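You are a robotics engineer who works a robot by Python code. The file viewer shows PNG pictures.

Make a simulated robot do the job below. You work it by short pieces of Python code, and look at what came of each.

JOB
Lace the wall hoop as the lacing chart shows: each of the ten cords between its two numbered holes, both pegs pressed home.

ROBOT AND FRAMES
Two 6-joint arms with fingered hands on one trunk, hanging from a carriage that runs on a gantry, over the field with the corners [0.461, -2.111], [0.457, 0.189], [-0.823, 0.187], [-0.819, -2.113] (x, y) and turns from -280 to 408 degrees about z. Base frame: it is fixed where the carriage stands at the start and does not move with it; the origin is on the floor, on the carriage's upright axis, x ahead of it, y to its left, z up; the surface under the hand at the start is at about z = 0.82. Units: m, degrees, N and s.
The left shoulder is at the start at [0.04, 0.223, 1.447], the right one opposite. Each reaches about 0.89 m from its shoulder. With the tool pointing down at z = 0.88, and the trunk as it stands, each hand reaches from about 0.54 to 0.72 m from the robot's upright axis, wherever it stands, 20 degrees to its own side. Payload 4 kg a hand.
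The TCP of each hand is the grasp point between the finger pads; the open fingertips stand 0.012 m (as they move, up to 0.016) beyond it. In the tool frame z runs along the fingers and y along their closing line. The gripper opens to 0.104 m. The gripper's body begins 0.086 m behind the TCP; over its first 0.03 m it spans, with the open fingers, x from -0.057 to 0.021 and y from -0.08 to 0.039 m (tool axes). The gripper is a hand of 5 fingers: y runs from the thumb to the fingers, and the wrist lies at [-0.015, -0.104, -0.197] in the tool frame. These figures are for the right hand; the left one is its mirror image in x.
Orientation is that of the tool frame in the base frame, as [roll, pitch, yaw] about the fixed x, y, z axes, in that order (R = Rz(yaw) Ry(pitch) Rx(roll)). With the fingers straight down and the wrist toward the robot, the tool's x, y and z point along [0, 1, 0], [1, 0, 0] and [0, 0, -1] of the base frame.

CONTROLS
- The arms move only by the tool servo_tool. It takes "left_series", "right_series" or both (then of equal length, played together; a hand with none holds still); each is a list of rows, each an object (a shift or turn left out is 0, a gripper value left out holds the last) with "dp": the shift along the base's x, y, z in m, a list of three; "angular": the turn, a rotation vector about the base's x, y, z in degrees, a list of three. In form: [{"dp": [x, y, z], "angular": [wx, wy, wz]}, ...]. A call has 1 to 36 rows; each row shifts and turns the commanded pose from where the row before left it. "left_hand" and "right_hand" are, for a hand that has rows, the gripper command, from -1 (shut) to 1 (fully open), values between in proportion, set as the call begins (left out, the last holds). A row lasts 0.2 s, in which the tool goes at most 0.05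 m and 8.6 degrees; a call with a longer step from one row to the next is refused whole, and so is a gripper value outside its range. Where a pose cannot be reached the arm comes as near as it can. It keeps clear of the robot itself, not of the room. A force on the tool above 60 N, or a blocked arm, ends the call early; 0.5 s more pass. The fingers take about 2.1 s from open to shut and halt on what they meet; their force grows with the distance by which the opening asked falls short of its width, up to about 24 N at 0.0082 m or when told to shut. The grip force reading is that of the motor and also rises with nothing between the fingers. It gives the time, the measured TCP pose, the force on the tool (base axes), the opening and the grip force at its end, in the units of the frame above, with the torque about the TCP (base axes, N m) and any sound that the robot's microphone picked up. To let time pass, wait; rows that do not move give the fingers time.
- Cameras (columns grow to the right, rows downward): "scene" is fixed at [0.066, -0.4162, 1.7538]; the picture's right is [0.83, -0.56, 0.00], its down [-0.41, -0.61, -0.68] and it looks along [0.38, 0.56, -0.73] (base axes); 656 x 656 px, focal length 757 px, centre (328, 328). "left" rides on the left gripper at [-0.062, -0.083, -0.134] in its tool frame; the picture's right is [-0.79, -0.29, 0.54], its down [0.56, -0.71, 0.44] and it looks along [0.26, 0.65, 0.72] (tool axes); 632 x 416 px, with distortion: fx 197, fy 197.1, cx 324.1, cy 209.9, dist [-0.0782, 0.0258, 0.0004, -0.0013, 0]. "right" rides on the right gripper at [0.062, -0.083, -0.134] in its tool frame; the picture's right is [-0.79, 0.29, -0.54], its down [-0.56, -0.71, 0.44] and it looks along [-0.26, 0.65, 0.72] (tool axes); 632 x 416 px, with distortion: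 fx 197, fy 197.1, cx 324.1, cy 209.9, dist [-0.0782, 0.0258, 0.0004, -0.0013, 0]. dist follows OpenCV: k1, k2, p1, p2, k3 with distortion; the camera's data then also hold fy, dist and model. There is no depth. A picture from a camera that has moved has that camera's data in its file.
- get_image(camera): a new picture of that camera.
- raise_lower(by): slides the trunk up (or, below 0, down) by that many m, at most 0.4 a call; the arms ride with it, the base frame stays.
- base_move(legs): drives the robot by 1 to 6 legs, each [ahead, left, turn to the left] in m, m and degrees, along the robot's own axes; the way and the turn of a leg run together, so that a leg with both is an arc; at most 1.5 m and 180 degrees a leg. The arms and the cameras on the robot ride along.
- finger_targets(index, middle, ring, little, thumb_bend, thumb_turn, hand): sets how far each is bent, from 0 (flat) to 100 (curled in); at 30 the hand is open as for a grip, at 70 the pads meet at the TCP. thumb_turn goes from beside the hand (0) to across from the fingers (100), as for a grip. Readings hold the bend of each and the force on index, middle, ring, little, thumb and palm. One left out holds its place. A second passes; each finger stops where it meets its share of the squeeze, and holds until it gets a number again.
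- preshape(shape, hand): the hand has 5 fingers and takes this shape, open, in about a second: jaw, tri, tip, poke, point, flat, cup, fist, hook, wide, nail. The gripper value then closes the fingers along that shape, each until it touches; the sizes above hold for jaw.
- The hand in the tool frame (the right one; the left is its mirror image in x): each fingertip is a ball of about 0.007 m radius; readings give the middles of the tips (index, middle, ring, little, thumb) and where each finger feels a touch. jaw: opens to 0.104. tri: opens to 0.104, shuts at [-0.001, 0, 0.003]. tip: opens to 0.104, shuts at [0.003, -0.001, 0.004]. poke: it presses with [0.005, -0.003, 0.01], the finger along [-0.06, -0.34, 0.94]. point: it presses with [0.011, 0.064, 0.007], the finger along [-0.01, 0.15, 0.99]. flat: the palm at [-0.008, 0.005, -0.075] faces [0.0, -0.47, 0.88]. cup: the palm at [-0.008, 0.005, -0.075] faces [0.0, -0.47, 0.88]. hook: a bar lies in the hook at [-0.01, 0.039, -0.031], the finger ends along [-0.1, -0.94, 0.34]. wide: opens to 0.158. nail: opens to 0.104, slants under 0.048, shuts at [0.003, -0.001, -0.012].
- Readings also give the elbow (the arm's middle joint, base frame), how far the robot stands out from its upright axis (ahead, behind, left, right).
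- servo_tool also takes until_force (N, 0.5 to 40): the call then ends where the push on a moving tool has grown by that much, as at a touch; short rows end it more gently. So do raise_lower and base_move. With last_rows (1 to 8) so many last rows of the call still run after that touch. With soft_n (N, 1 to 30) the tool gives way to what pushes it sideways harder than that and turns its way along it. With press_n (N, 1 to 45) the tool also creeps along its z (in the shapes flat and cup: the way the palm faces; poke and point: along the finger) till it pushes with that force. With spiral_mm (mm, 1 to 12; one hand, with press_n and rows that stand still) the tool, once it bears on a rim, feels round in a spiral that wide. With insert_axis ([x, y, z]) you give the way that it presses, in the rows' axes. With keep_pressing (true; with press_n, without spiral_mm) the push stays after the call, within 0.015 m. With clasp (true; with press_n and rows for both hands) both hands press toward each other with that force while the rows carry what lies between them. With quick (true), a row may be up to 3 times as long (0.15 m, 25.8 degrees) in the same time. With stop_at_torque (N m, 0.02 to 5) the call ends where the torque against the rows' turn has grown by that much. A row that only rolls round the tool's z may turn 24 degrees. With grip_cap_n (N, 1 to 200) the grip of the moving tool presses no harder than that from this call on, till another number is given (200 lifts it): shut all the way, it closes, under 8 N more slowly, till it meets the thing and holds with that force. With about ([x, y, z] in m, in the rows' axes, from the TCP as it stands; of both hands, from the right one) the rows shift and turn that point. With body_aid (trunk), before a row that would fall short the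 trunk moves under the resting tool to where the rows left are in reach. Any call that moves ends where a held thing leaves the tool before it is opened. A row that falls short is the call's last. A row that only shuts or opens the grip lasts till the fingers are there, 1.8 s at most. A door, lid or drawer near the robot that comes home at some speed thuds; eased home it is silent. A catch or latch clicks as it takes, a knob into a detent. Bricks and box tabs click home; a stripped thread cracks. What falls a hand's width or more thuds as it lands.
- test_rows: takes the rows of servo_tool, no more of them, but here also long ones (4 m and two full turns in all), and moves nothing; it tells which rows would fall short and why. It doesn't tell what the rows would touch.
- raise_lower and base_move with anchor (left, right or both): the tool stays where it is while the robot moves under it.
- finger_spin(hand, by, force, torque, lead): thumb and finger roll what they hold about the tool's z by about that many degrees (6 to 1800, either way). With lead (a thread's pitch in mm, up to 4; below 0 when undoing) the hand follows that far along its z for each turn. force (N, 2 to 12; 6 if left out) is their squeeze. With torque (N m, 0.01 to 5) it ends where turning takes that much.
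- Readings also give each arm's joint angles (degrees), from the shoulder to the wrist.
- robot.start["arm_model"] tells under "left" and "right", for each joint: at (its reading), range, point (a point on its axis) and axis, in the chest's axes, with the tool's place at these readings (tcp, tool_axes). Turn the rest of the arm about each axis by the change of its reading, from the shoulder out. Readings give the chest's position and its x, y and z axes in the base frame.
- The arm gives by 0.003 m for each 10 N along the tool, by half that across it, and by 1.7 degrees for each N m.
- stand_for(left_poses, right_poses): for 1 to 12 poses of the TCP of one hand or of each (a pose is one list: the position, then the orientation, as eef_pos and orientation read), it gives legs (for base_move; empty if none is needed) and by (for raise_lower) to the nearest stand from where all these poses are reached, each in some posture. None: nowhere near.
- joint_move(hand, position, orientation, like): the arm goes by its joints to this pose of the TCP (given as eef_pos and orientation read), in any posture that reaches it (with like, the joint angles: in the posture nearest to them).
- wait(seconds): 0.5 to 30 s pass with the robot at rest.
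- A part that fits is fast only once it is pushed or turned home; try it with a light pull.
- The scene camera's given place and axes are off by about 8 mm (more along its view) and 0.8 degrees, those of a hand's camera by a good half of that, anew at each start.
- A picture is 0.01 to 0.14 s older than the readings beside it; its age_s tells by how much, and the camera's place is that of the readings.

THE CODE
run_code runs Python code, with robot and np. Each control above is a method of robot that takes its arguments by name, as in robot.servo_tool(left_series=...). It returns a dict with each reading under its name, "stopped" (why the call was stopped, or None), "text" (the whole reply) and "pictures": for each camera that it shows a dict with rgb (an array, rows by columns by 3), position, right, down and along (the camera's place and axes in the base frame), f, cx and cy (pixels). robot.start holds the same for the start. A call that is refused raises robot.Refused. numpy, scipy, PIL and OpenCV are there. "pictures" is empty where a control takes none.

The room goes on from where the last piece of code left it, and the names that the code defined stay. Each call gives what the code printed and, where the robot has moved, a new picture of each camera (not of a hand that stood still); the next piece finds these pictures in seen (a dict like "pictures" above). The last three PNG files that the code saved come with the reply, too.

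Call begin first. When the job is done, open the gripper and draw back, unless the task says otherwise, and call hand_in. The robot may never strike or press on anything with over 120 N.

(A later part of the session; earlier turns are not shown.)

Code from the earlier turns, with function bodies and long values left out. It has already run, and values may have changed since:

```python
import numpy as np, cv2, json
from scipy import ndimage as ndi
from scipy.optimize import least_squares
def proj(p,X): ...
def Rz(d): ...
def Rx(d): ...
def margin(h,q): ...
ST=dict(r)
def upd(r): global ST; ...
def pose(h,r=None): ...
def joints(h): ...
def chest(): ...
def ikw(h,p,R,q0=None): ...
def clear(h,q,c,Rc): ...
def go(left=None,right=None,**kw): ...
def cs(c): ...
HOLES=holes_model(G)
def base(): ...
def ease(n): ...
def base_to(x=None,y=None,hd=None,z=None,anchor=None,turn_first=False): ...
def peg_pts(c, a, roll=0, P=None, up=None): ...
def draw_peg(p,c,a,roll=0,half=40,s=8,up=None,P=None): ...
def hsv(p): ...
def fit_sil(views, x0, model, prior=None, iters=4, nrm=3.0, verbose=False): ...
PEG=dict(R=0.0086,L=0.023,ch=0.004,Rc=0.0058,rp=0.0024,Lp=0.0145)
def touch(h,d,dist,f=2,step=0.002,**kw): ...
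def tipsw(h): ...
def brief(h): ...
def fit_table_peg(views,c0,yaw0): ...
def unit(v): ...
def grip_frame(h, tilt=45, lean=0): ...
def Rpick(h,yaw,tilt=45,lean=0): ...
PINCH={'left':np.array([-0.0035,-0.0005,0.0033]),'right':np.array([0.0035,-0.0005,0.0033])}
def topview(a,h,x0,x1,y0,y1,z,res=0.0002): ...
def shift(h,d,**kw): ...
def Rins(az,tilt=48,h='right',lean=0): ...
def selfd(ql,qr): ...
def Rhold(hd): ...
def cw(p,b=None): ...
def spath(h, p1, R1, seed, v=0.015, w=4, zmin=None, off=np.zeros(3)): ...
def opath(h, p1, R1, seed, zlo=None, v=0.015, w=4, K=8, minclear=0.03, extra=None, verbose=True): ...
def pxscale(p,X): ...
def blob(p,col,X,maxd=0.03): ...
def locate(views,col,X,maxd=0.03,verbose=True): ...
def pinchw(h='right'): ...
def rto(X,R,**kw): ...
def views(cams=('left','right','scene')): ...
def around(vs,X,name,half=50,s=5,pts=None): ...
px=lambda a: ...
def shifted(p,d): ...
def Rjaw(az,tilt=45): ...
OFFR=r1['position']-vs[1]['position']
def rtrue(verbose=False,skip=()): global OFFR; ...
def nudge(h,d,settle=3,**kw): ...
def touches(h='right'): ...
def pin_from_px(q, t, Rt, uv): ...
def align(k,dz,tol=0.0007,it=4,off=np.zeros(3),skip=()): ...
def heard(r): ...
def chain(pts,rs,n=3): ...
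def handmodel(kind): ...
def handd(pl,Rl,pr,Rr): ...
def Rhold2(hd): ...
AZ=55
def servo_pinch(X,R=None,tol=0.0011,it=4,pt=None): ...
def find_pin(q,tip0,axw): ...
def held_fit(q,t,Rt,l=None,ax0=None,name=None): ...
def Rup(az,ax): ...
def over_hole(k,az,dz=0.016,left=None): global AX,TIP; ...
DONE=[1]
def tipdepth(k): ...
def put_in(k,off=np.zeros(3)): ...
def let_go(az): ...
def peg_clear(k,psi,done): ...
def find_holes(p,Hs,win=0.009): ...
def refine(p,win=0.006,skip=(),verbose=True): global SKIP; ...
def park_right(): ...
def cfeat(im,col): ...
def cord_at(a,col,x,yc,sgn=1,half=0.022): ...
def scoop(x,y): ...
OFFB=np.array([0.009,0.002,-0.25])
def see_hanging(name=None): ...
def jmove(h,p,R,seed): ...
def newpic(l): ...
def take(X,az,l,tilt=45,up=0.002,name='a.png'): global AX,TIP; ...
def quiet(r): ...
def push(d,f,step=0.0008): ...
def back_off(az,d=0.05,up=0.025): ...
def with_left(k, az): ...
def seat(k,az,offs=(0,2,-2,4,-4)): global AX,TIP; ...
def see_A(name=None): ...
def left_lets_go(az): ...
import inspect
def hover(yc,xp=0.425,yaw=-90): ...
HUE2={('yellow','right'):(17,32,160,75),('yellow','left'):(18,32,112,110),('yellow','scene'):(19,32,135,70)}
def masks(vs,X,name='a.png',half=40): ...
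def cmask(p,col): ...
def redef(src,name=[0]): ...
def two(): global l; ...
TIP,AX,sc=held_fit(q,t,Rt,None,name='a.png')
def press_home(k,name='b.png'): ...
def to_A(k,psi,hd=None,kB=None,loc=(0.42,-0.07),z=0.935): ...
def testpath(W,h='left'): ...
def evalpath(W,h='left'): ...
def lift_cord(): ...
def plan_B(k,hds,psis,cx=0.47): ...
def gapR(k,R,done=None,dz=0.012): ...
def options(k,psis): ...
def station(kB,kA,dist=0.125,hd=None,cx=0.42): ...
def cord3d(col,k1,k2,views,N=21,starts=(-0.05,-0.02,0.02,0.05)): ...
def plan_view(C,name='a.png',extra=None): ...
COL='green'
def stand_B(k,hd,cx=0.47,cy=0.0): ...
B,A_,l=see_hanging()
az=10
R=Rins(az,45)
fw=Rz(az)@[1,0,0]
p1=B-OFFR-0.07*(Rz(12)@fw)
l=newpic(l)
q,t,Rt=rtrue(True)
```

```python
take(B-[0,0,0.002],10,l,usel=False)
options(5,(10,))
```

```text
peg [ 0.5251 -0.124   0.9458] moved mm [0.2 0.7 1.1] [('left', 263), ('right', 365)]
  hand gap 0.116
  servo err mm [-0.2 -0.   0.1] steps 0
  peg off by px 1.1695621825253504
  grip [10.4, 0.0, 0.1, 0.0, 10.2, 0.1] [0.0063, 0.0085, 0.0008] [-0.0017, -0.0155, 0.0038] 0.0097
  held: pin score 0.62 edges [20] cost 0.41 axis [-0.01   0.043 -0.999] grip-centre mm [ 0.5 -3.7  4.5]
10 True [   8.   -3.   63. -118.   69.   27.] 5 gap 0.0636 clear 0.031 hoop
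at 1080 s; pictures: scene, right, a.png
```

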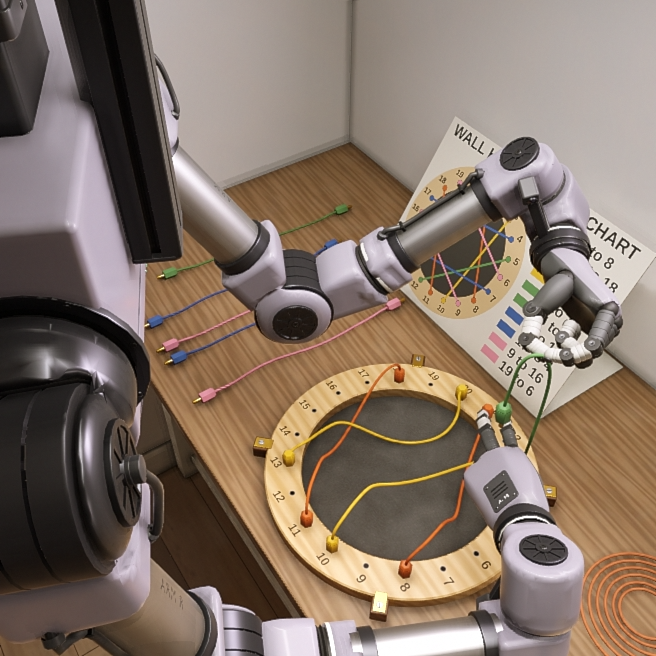

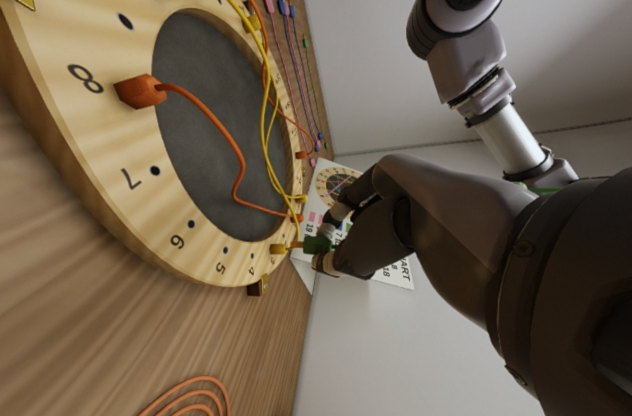

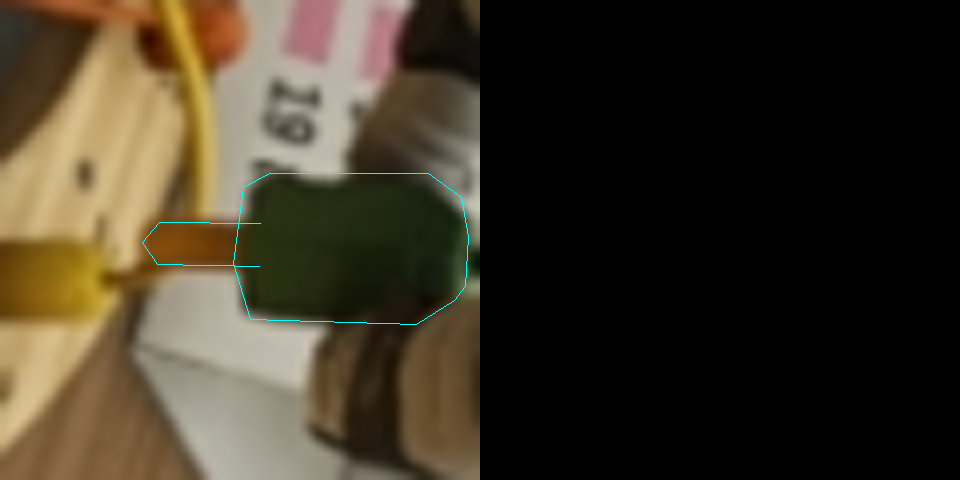

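```python
with_left(5,10)
sn=seat(5,10,(0,2,-2,4,-4))
if not sn: print(press_home(5,'a.png'))
```

```text
right holes [5, 6, 7] shift [ 0.9 -1.  -0.2] res 0.05
  held: pin score 0.73 edges [17] cost 0.13 axis [-0.026  0.033 -0.999] grip-centre mm [ 1.3 -2.   3.3]
  tip-hole mm [-0.7 -1.9 16.3] [   6.   -3.   70. -120.   72.   32.]
  servo err mm [-0.3  0.1 -0.6] steps 2
  offset 0 push [-0.4  1.4 -9.8] [1.5, 0.0, -0.3] []
    [  3.5   1.5 -13.9] [4.63 1.82 4.54] []
  end [  3.6   2.  -14.4] [5.07 0.74 4.78] no snap
  open [0.0075, 0.0241, 0.0037] [-0.0004, -0.0229, 0.0034] [0.0, 0.0, 0.1, 0.0, 0.0, 0.0] [0.9, 0.3, 1.0]
  servo err mm [ 0.3 -0.2 -0.4] steps 1
  closed [0.006, 0.0065, 0.0021] [-0.0003, -0.0067, 0.0018] [0.0, 0.0, 0.0, 0.1, 0.0, 0.0]
  push [ 0.5  0.3 39.6] [-0.3, 0.3, 3.3] []
    [-0.2 -0.6 39.3] [-0.36  0.09  5.61] [] [0.0, 0.0, 0.0, 0.0, 0.0, 0.0]
    [ 0.   0.6 37.3] [-0.48  0.18  7.18] [] [0.0, 0.1, 0.0, 0.0, 0.0, 0.1]
    [ 1.9  0.7 34. ] [2.91 0.62 3.81] [] [0.1, 0.0, 0.1, 0.1, 0.1, 0.1]
    [ 2.2  0.1 33.5] [2.86 0.9  4.65] [] [1.3, 0.1, 0.1, 0.0, 0.1, 0.1]
    [ 2.5 -1.7 31.8] [3.11 0.31 8.65] [] [5.8, 0.0, 0.0, 0.0, 0.0, 0.1]
    [ 2.3 -0.4 30.8] [ 2.61 -0.12  8.53] ['heard: snap'] [6.5, 0.0, 0.0, 0.1, 0.0, 0.0]
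  end [ 3.2 -0.8 29.7] [2.41, 0.44, 9.98]
True
at 1124 s; pictures: scene, right, left, b.png, a.png
```

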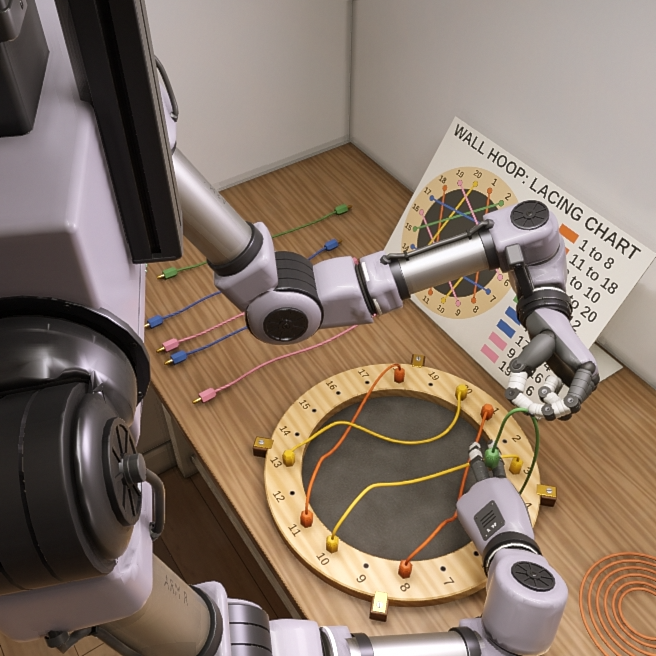

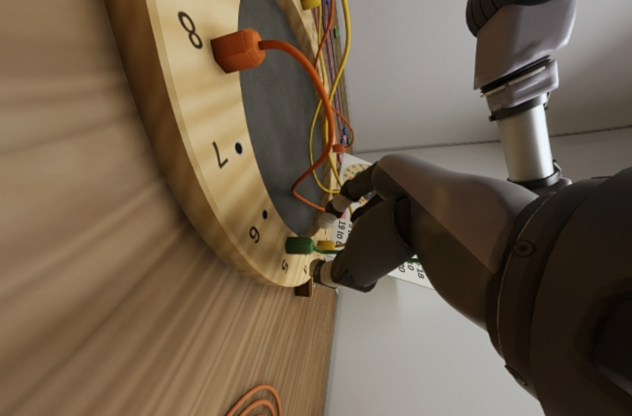

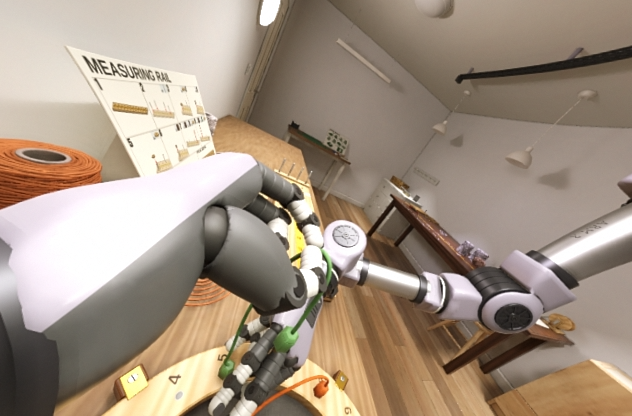

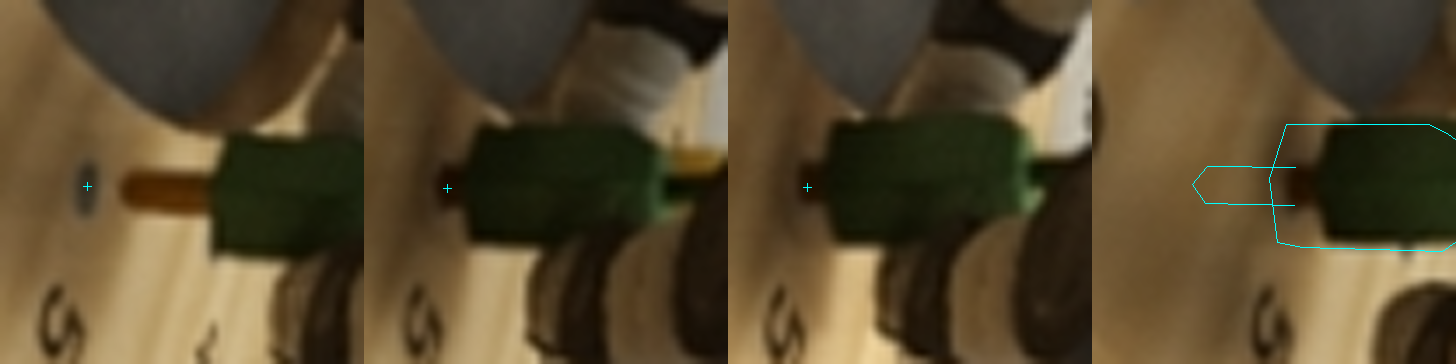

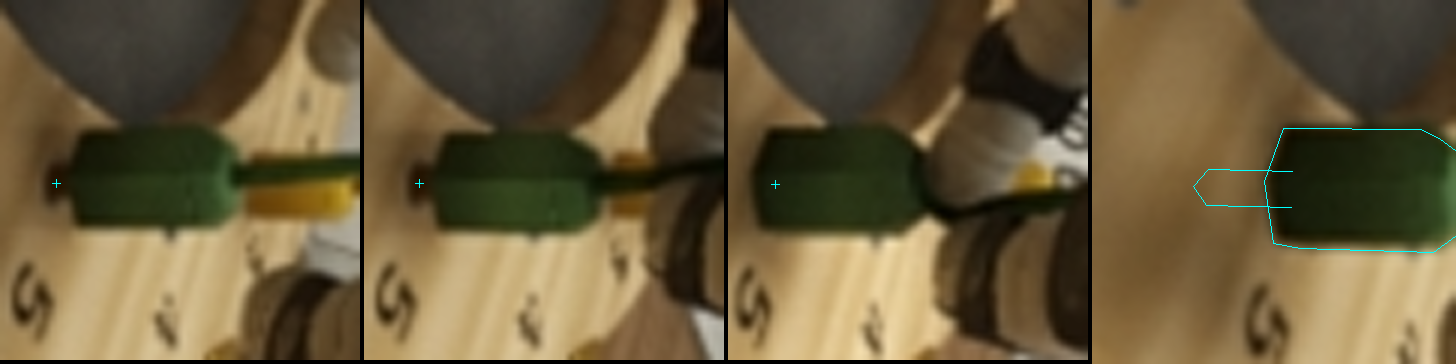

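```python
redef(inspect.getsource(station).replace("dist=0.125,hd=None,cx=0.42","dist=0.11,hd=None,cx=0.42,zA=0.943").replace("0.930-OFFA[2]","zA-OFFA[2]").replace("-0.12,0.975]","-0.12,0.985]"))
back_off(10,up=0.025)
station(5,12,hd=0)
A_,l,n=see_A('c.png')
```

```text
via [  0.034  -0.042 -25.2  ] clear 0.127 chart cord span 0.146
   via [ 0.034 -0.042  0.   ] clear 0.165 chart cord span 0.100
   via [0.104 0.075 0.   ] clear 0.099 chart cord span 0.198
base [ 0.0328 -0.0441 -0.3     1.412 ]
  left [ 0.4521 -0.048   1.0338] [  17.   -4.   85.   79. -101.  -10.]
  A [ 0.4338 -0.0324  0.9435] offset [-0.0183  0.0155 -0.0903] [('left', 0.0), ('scene', 0.0)]
at 1139 s; pictures: scene, right, left, c.png
```

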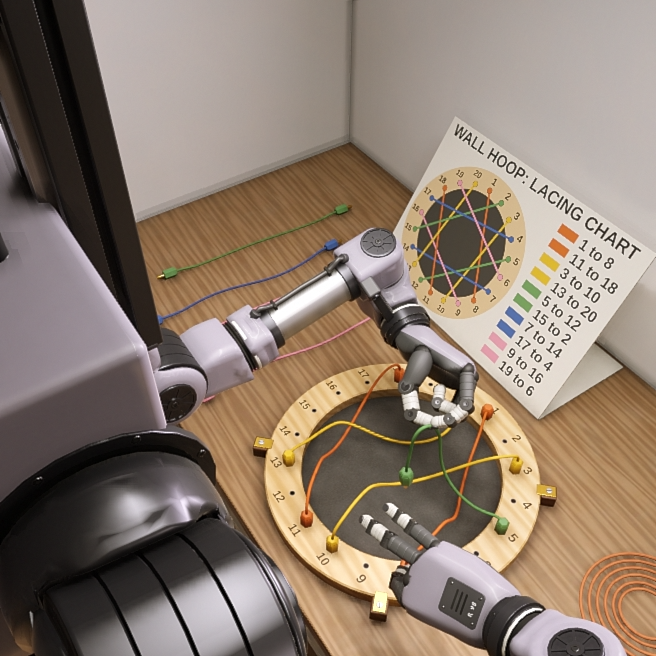

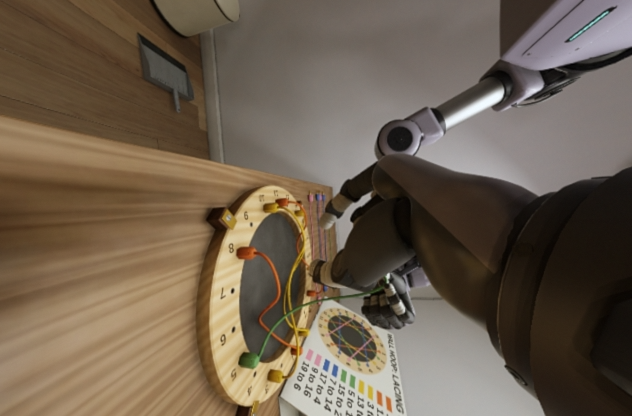

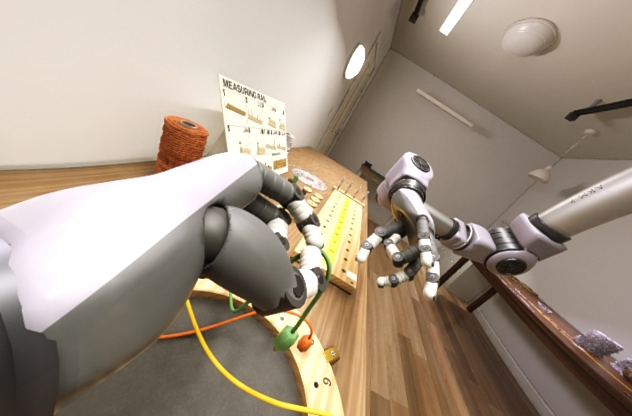

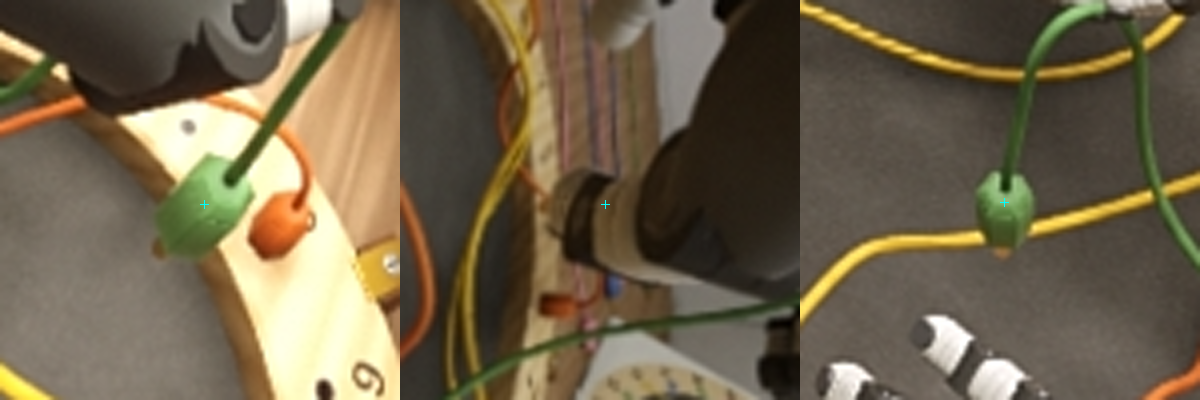

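```python
take(A_,base()[2]+52,l)
left_lets_go(base()[2]+52)
for psi in (60,65,70,75,80): print(psi,round(gapR(12,Rup(psi,AX)),4))
```

```text
peg [ 0.4336 -0.0326  0.9426] moved mm [-0.3 -0.3 -0.9] [('left', 310), ('right', 362)]
  hand gap 0.012
  servo err mm [-0.2  0.3  0.1] steps 1
  peg off by px 0.8262674968786492
  grip [0.1, 0.0, 0.0, 0.0, 0.1, 0.0] [0.0054, -0.0098, -0.0161] [-0.0007, -0.0168, 0.0043] 0.0068
  held: pin score 0.17 edges [0, 0] cost 0.00 axis [ 0.  0. -1.] grip-centre mm [0. 0. 0.]
Traceback (most recent call last):
  File "code138", line 1, in <module>
    take(A_,base()[2]+52,l)
    ~~~~^^^^^^^^^^^^^^^^^^^
AssertionError
at 1156 s; pictures: scene, right, a.png
```

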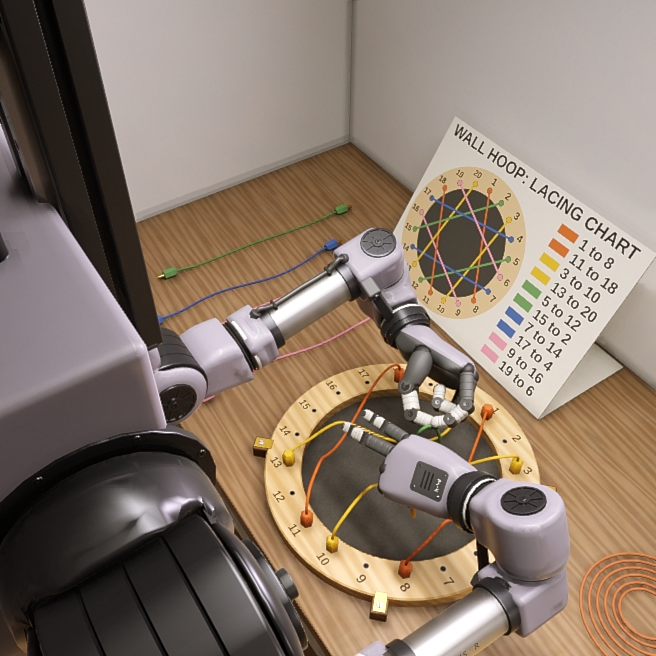

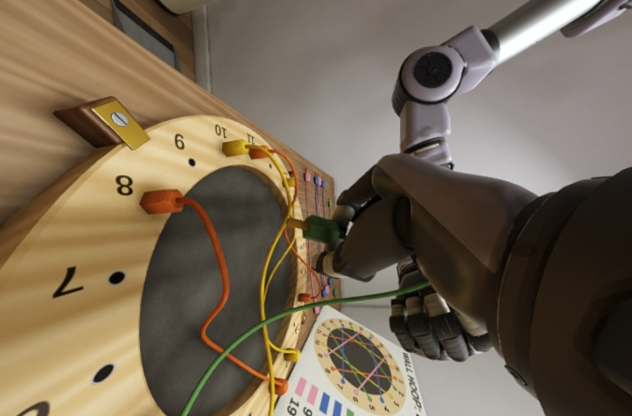

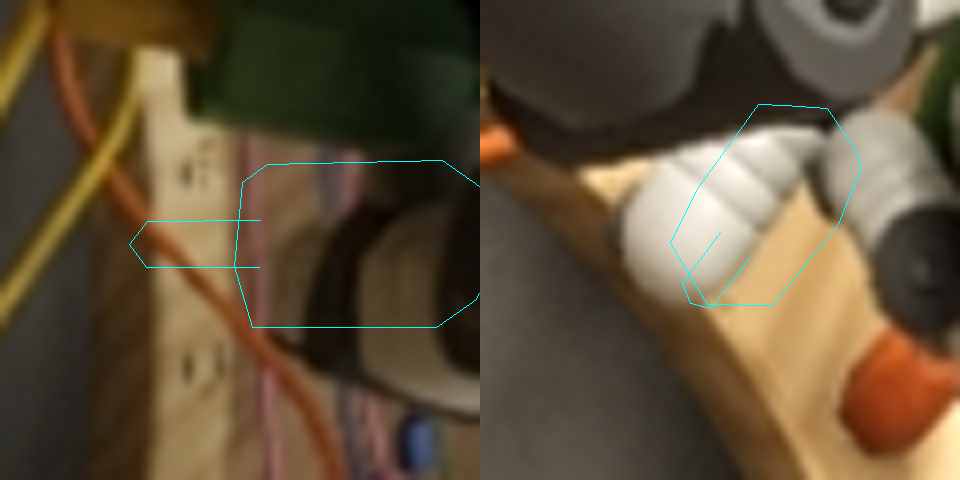

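```python
upd(robot.finger_targets(index=58,thumb_bend=58,hand='right')); upd(robot.wait(seconds=1.5))
shift('right',-0.03*(Rz(base()[2]+72)@[1,0,0]),v=0.005); upd(robot.wait(seconds=1.5))
print(ST['right_fingertips'][0],ST['right_fingertips'][4])
A_,l,n=see_A('c.png')
```

```text
[0.008, 0.0239, 0.0038] [0.0004, -0.0243, 0.0031]
  A [ 0.4336 -0.0327  0.9425] offset [-0.0186  0.0152 -0.0913] [('left', 0.2), ('right', 0.2)]
at 1165 s; pictures: scene, right, c.png
```

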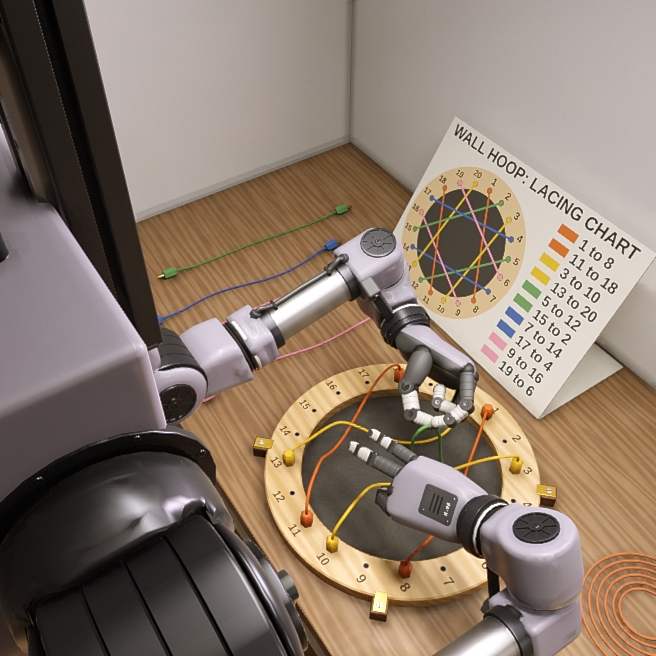

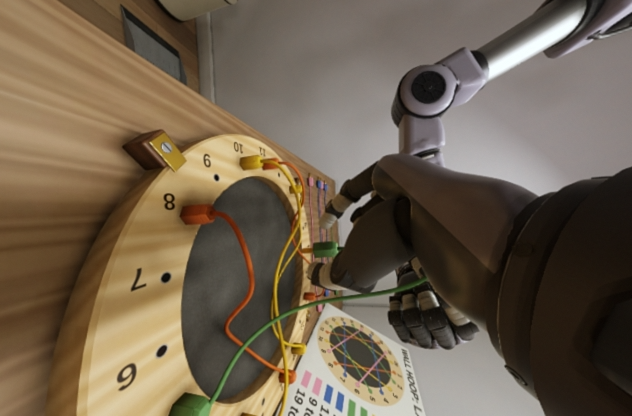

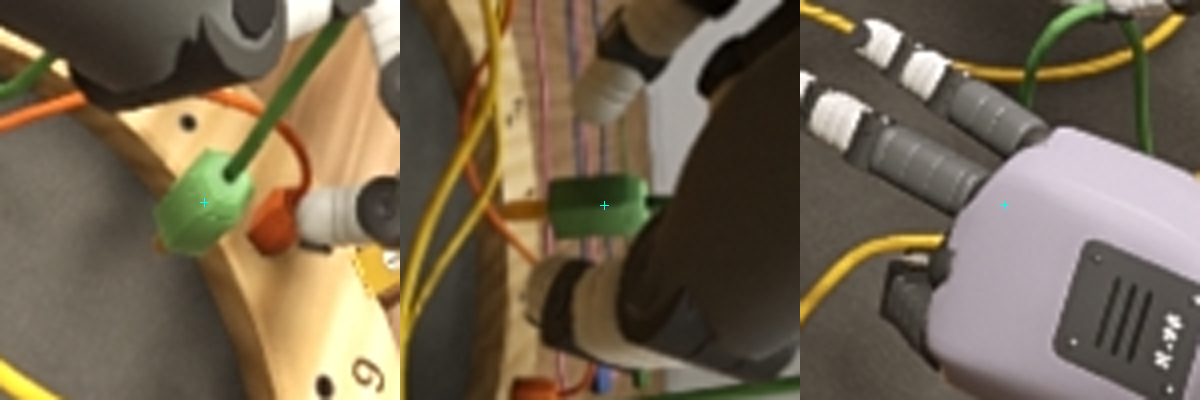

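```python
print(PEG)
for az in (25,32,40,52,62,70,77):
    R=Rins(az,45); p=A_+[0,0,0.002]-R@PINCH['right']; q_,ok=ikw('right',p,R); print(az,ok,q_.round(),round(margin('right',q_)),'gap %.3f'%handd(*pose('left'),p,R),'clear %.3f %s'%clear('right',q_,*chest())[:2])
```

```text
{'R': 0.0086, 'L': 0.023, 'ch': 0.004, 'Rc': 0.0058, 'rp': 0.0024, 'Lp': 0.0145}
25 True [ -11.   -8.   98. -126.   71.   47.] 0 gap 0.002 clear 0.117 hoop
32 True [  -7.   -6.   95. -124.   77.   45.] 2 gap 0.005 clear 0.117 hoop
40 True [  -3.   -5.   91. -122.   83.   41.] 3 gap 0.007 clear 0.117 hoop
52 True [   3.   -4.   84. -121.   93.   35.] 4 gap 0.011 clear 0.117 hoop
62 True [   9.   -4.   78. -122.  101.   30.] 4 gap 0.013 clear 0.117 hoop
70 True [  13.   -4.   72. -125.  107.   25.] 4 gap 0.013 clear 0.117 hoop
77 True [  17.   -4.   67. -127.  112.   20.] 3 gap 0.012 clear 0.117 hoop
at 1165 s; pictures: none, as the robot has not moved
```

```python
from scipy.special import ndtr
def roll_cost(p,X):
    a=np.array([0,0,-1.]); v=unit(X-p['position']); el=np.arcsin(-v[2]); vh=unit(v*[1,1,0]); n=np.cross(a,vh); R=PEG['R']; sc=pxscale(p,X)
    s0=-0.0075+R*np.tan(max(el,0))+0.0015; ss=np.linspace(min(s0,0.007),0.0095,9); us=np.linspace(-0.0125,0.0125,51)
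    S,U=np.meshgrid(ss,us,indexing='ij'); uv=proj(p,(X+S[...,None]*a+U[...,None]*n).reshape(-1,3))
    I=np.stack([ndi.map_coordinates(np.sqrt(p['rgb'][...,k].astype(float)),[uv[:,1],uv[:,0]],order=1) for k in range(3)],1)
    sig=0.75/sc/1000; out=[]; Sm=(S-S.mean()).ravel()
    for ro in range(0,60,5):   # azimuth of a corner
        th=np.radians(ro+60*np.arange(6)); C=np.stack([np.cos(th),np.sin(th),0*th],1)*R; lat=C@n; dep=C@vh
        e=np.sort(lat[(dep<0)|(np.abs(lat)>np.abs(lat).max()-1e-6)]); best=1e9
        for sh in np.arange(-0.002,0.00201,0.00033):
            for k in (-0.12,-0.06,0,0.06,0.12):
                u=U.ravel()-sh-k*Sm; M=np.stack([np.ones_like(u)]+[ndtr((u-x)/sig) for x in e],1); w=(np.abs(u)<0.0105)
                M=np.c_[M,Sm*100*(u<e[0]),Sm*100*(u>e[-1]),Sm*100]
                r=I[w]-M[w]@np.linalg.lstsq(M[w],I[w],rcond=1e-3)[0]; best=min(best,(r**2).mean())
        out.append(best)
    return np.array(out)
def flat_az(views,X,lo,hi,pref):
    C=[roll_cost(p,X) for p in views]
    for p,c in zip(views,C): print('  ',p['cam'],(c/c.min()).round(2))
    c=sum(np.log(c) for c in C); ro=5*int(c.argmin())   # corners at ro, so flats face ro+30 and ro+90: approach along ro (mod 60)
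    A=np.arange(lo,hi+.1,1); dev=np.abs((A-ro+30)%60-30); az=A[np.argmin(np.maximum(dev,6)+0.05*np.abs(A-pref))]
    print('   corner at',ro,'-> approach',az); return az
q,t,Rt=rtrue()
az=flat_az([l,q],A_,32,74,52)
```

```text
left [1.63 1.58 1.57 1.71 1.29 1.   1.01 1.   1.26 1.41 1.49 1.58]
   right [1.85 1.63 1.31 1.15 1.   1.05 1.15 1.18 1.79 3.35 3.04 2.32]
   corner at 25 -> approach 32.0
at 1165 s; pictures: none, as the robot has not moved
```

```python
def take(X,az,l,rng=None,tilt=45,up=0.002,name='a.png',usel=True,near=False):
    global TIP,AX,AZ
    R=Rins(az,tilt); fw=Rz(az)@[1,0,0]
    if ST['right_fingertips'][4][1]<-0.03 or ST['right_fingertips'][0][1]<0.021 or ST['right_fingertips'][4][1]>-0.021:
        upd(robot.finger_targets(index=58,thumb_bend=58,hand='right')); upd(robot.wait(seconds=0.8))
    p1=X-OFFR-0.07*(Rz(12)@fw)
    if not near:
        if pinchw()[2]>X[2]+0.02: rto(p1*[1,1,0]+[0,0,pinchw()[2]-0.02]-0.03*fw,R,v=0.02,settle=0)
        rto(p1,R,v=0.015,settle=0)
    for it in range(2):
        rto(X-OFFR-0.028*(Rz(20)@fw),R,v=0.007,w=3); upd(robot.wait(seconds=1.5))
        l=newpic(l); q,t,Rt=rtrue(); o=[(p,blob(p,COL,X,0.012)) for p in (l,q)]
        ob=[(p,b[0]) for p,b in o if b is not None and 210<b[2]<490]
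        f=lambda Y:np.concatenate([(proj(p,Y)[0]-u)/0.6 for p,u in ob]+[(Y-X)/0.0025])
        X2=least_squares(f,X,x_scale=0.001).x; print('  peg',X2,'moved mm',((X2-X)*1000).round(1),[(p['cam'],None if b is None else round(b[2])) for p,b in o])
        assert np.linalg.norm(X2-X)<0.007 and ob
        if rng is None or it: break
        a2=flat_az([l,q] if usel else [q],X2,*rng,az); X=X2
        if abs(a2-az)<5: break
        az=a2; R=Rins(az,tilt); fw=Rz(az)@[1,0,0]
    AZ=az; X3=X2+[0,0,up]+0.0005*fw
    d=X3-(t+Rt@PINCH['right']); pr_,Rr=pose('right'); hd_=handd(*pose('left'),pr_+d,Rr); print('  hand gap %.3f'%hd_); assert hd_>0.002
    shift('right',d,v=0.005); upd(robot.wait(seconds=0.8)); q,t,Rt=servo_pinch(X3)
    b=blob(q,COL,X2,0.012); dev=None if b is None else np.linalg.norm(b[0]-proj(q,X2)[0]); print('  peg off by px',dev); assert dev is not None and dev<4.5
    upd(robot.finger_targets(index=63,thumb_bend=64,hand='right')); upd(robot.wait(seconds=0.6))
    upd(robot.finger_targets(index=88,thumb_bend=68,hand='right')); upd(robot.wait(seconds=1.8))
    print('  grip',ST['right_finger forces'],ST['right_fingertips'][0],ST['right_fingertips'][4],ST['right_grip_width'])
    l=newpic(l); q,t,Rt=rtrue(); TIP,AX,sc=held_fit(q,t,Rt,l if usel else None,name=name)
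    assert min(ST['right_finger forces'][0],ST['right_finger forces'][4])>5 and sc>0.3 and (Rt@AX)[2]<-0.97
take(A_,75,l,near=True)
```

```text
peg [ 0.4335 -0.0331  0.9418] moved mm [-0.2 -0.4 -0.8] [('left', 312), ('right', 383)]
  hand gap 0.014
  servo err mm [ 0.6 -0.2 -0.5] steps 1
  peg off by px 0.12713167504146256
  grip [13.6, 0.0, 0.1, 0.1, 13.5, 0.1] [0.0065, 0.0115, 0.0023] [-0.0008, -0.0125, 0.0036] 0.0095
  held: pin score 0.61 edges [17, 12] cost 0.35 axis [-0.013  0.06  -0.998] grip-centre mm [ 3.  -0.2  3.6]
at 1179 s; pictures: scene, right, a.png
```

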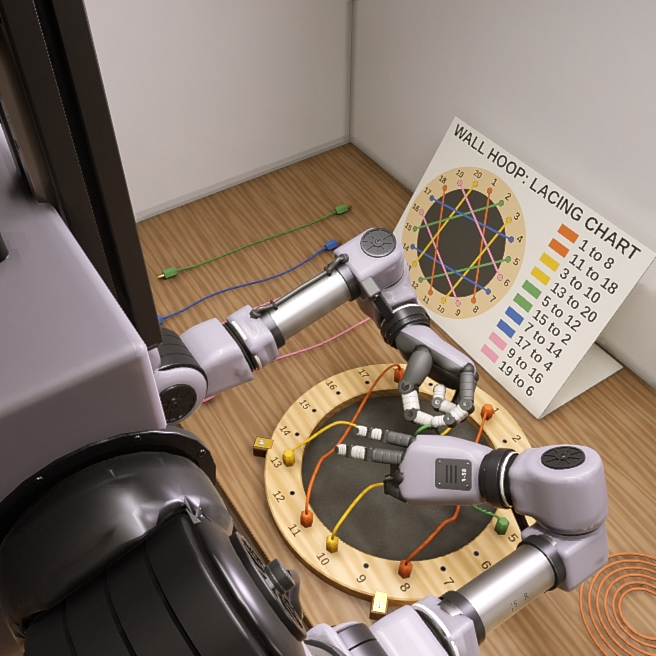

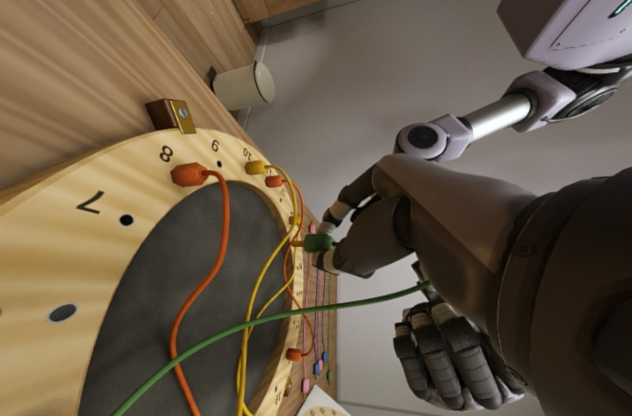

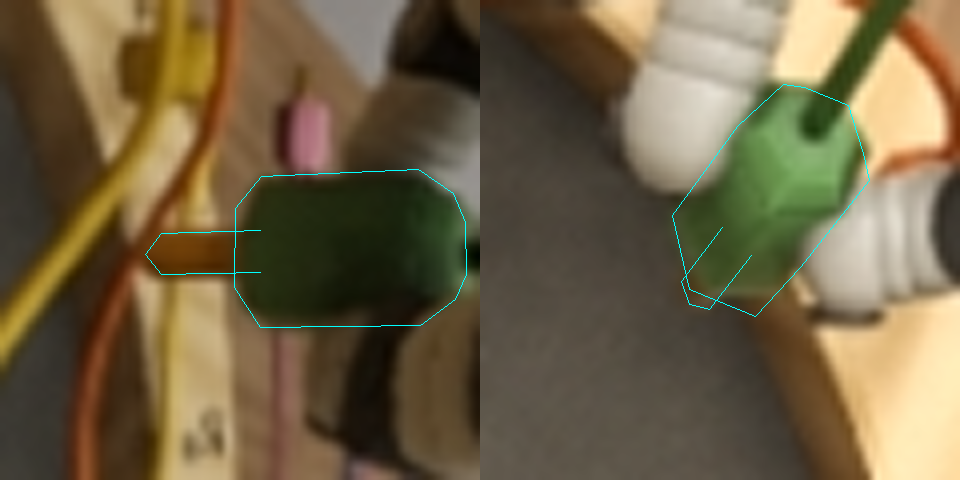

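```python
left_lets_go(AZ)
for psi in (65,70,75,80,85): print(psi,round(gapR(12,Rup(psi,AX)),4))
redef(inspect.getsource(over_hole).replace("tgt[2]+0.035","tgt[2]+0.05"))
q,t,Rt=to_A(12,78,hd=22,kB=5,z=0.955)
around([q],HOLES[11]+[0,0,0.014],'a.png',70,6,HOLES[9:15])
```

```text
65 0.0144
70 0.0182
75 0.0221
80 0.0253
85 0.0231
  peg after base move [ 0.3453 -0.0976] from other hole 0.188
  peg after base move [0.3413 0.067 ] from other hole 0.269
base [-0.069  -0.0229 21.9     1.4122]
  right holes [12, 15, 16] shift [ 2.6 -0.8 -1.5] res 0.03
  held: pin score 0.72 edges [15] cost 0.12 axis [-0.008 -0.048 -0.999] grip-centre mm [1.9 0.7 2.6]
  tip-hole mm [ 1.7 -1.4 19.3] [   8.    4.   71. -118.   94.   26.]
at 1197 s; pictures: scene, right, left, a.png
```

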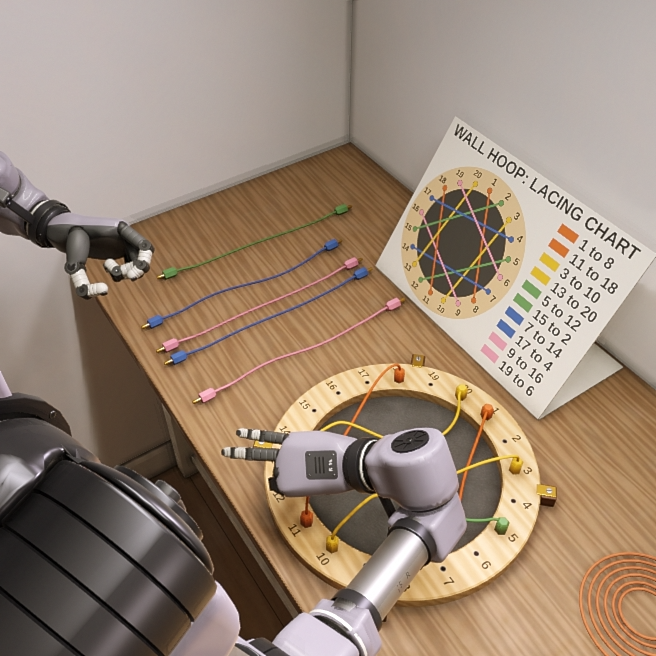

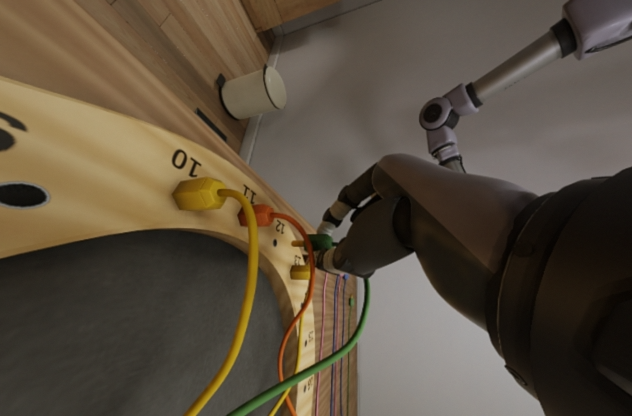

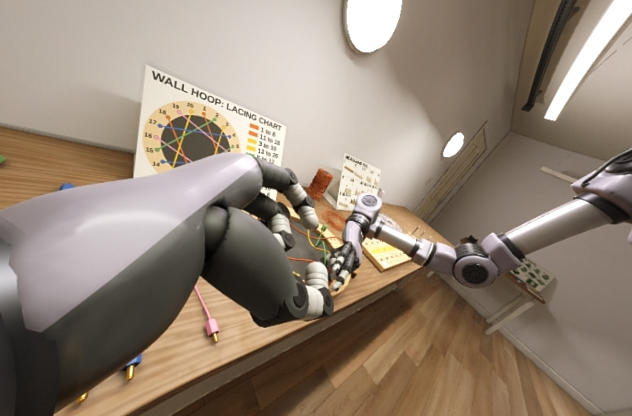

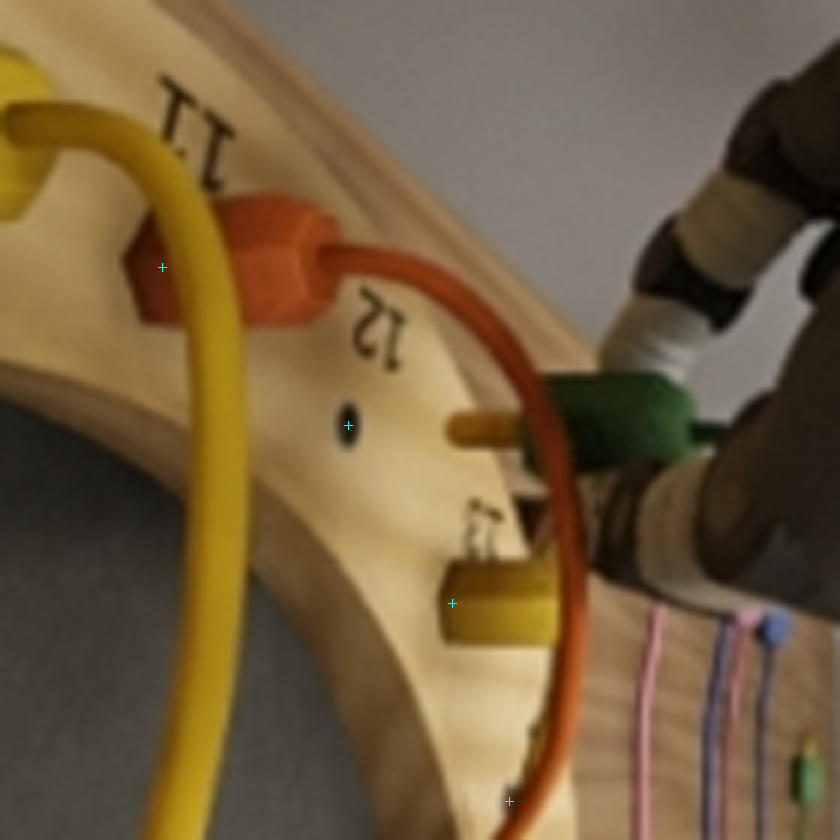

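```python
q,t,Rt=servo_pinch(HOLES[11]+[0,0,0.012],pt=TIP,tol=0.0009); q,t,Rt=rtrue(True); q_a=q
nudge('right',[0,0,-0.007]); q,t,Rt=rtrue(True); print(((t+Rt@TIP-HOLES[11])*1000).round(1))
around([q_a,q],HOLES[11]+[0,0,0.014],'a.png',50,6,np.vstack([HOLES[9:15],t+Rt@TIP]))
```

```text
servo err mm [-0.4  0.5 -0.3] steps 3
  right holes [12, 15] shift [ 2.6 -1.5 -1.3] res 0.01
  right holes [12, 15] shift [ 2.7 -2.  -1.6] res 0.02
[1.  0.5 4.2]
at 1202 s; pictures: scene, right, a.png
```

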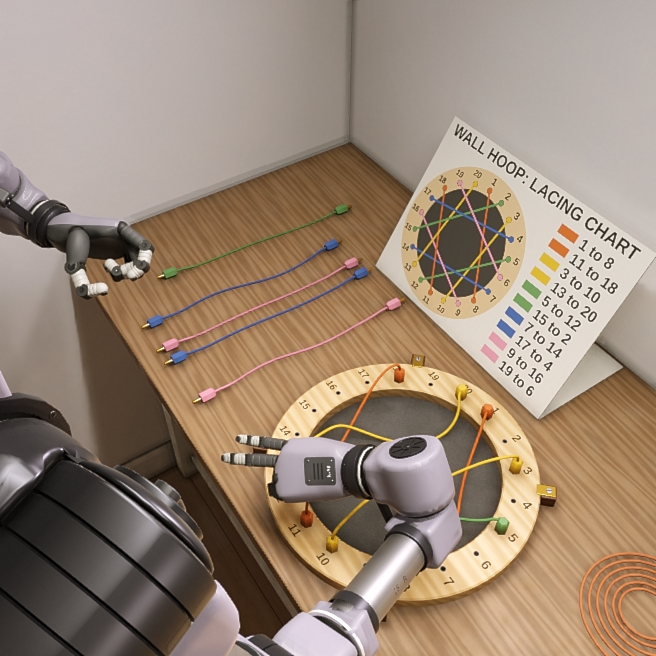

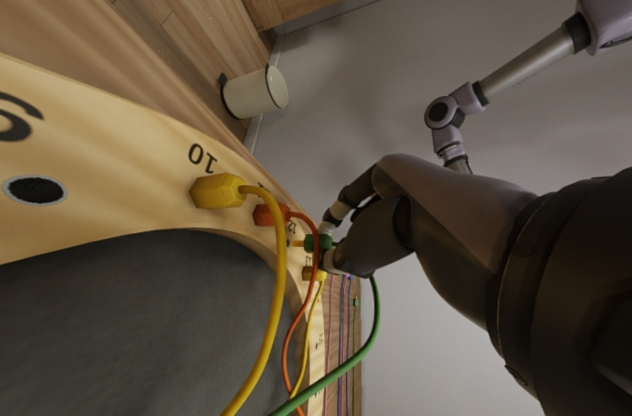

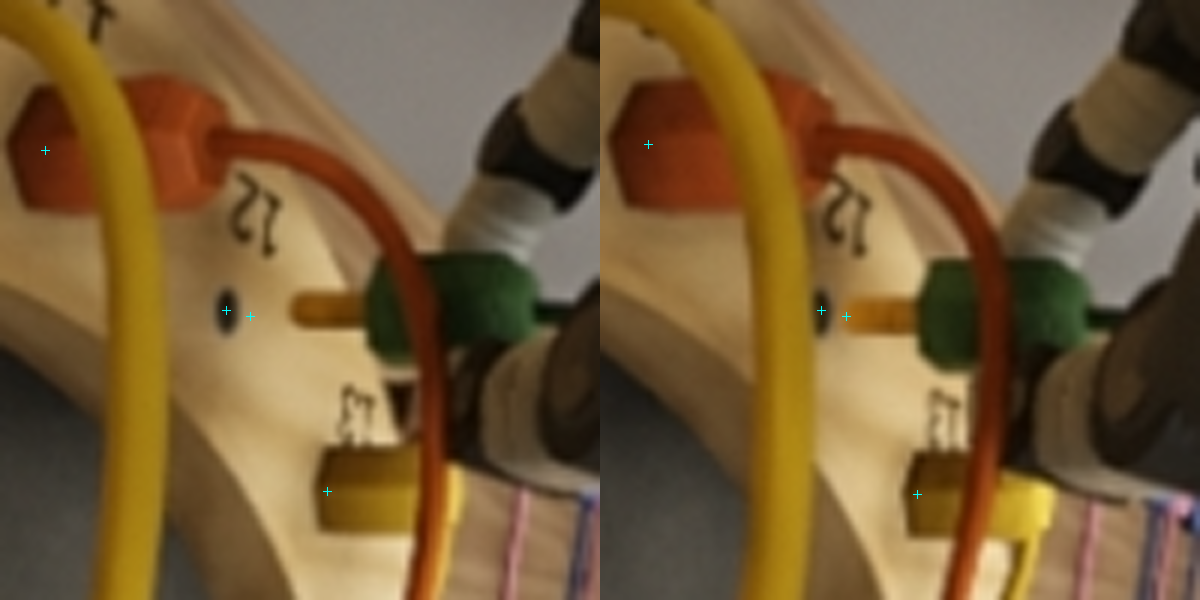

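```python
sn=seat(12,78,(0,2,-2,4,-4))
if not sn: print(press_home(12,'a.png'))
```

```text
servo err mm [ 0.5  0.3 -0.1] steps 1
  offset 0 push [-1.  -0.5 -1.3] [0.0, 0.1, 2.0] []
  held: pin score 0.70 edges [15] cost 0.44 axis [-0.005 -0.055 -0.998] grip-centre mm [2.4 0.1 3.5]
  servo err mm [ 0.  -0.5 -0.5] steps 3
  offset 2 push [-0.4  0.4 -8.7] [-0.2, 0.0, 1.9] []
    [  0.1   1.6 -12.3] [-2.01 -2.41  9.8 ] []
  end [ -0.2   1.2 -12.5] [-0.68 -1.23  9.46] no snap
  open [0.0079, 0.0238, 0.0034] [-0.0001, -0.0224, 0.0034] [0.0, 0.0, 0.0, 0.1, 0.1, 0.1] [-0.6, -0.4, -0.2]
  servo err mm [-0.7  0.3 -0.6] steps 2
  closed [0.0067, 0.0056, 0.0025] [0.0001, -0.0067, 0.0023] [0.1, 0.0, 0.0, 0.1, 0.0, 0.0]
  push [-0.9  0.5 33. ] [0.3, 0.8, 2.2] []
    [ 0.1  1.  32.9] [-0.72  1.93  5.26] [] [1.7, 0.1, 0.0, 0.0, 4.7, 0.1]
    [ 1.2  0.1 32.7] [-0.96  1.14  9.13] [] [3.2, 0.0, 0.1, 0.0, 5.6, 0.0]
    [ 1.   1.4 29.8] [-0.83  0.91  6.86] [] [2.9, 0.0, 0.0, 0.1, 4.6, 0.1]
    [ 1.   0.8 28.9] [-0.64  0.96  7.21] ['heard: snap'] [3.0, 0.1, 0.1, 0.0, 4.4, 0.1]
  end [-1.  1. 27.] [-2.13, 1.33, 7.1]
True
at 1244 s; pictures: scene, right, c.png, b.png, a.png
```

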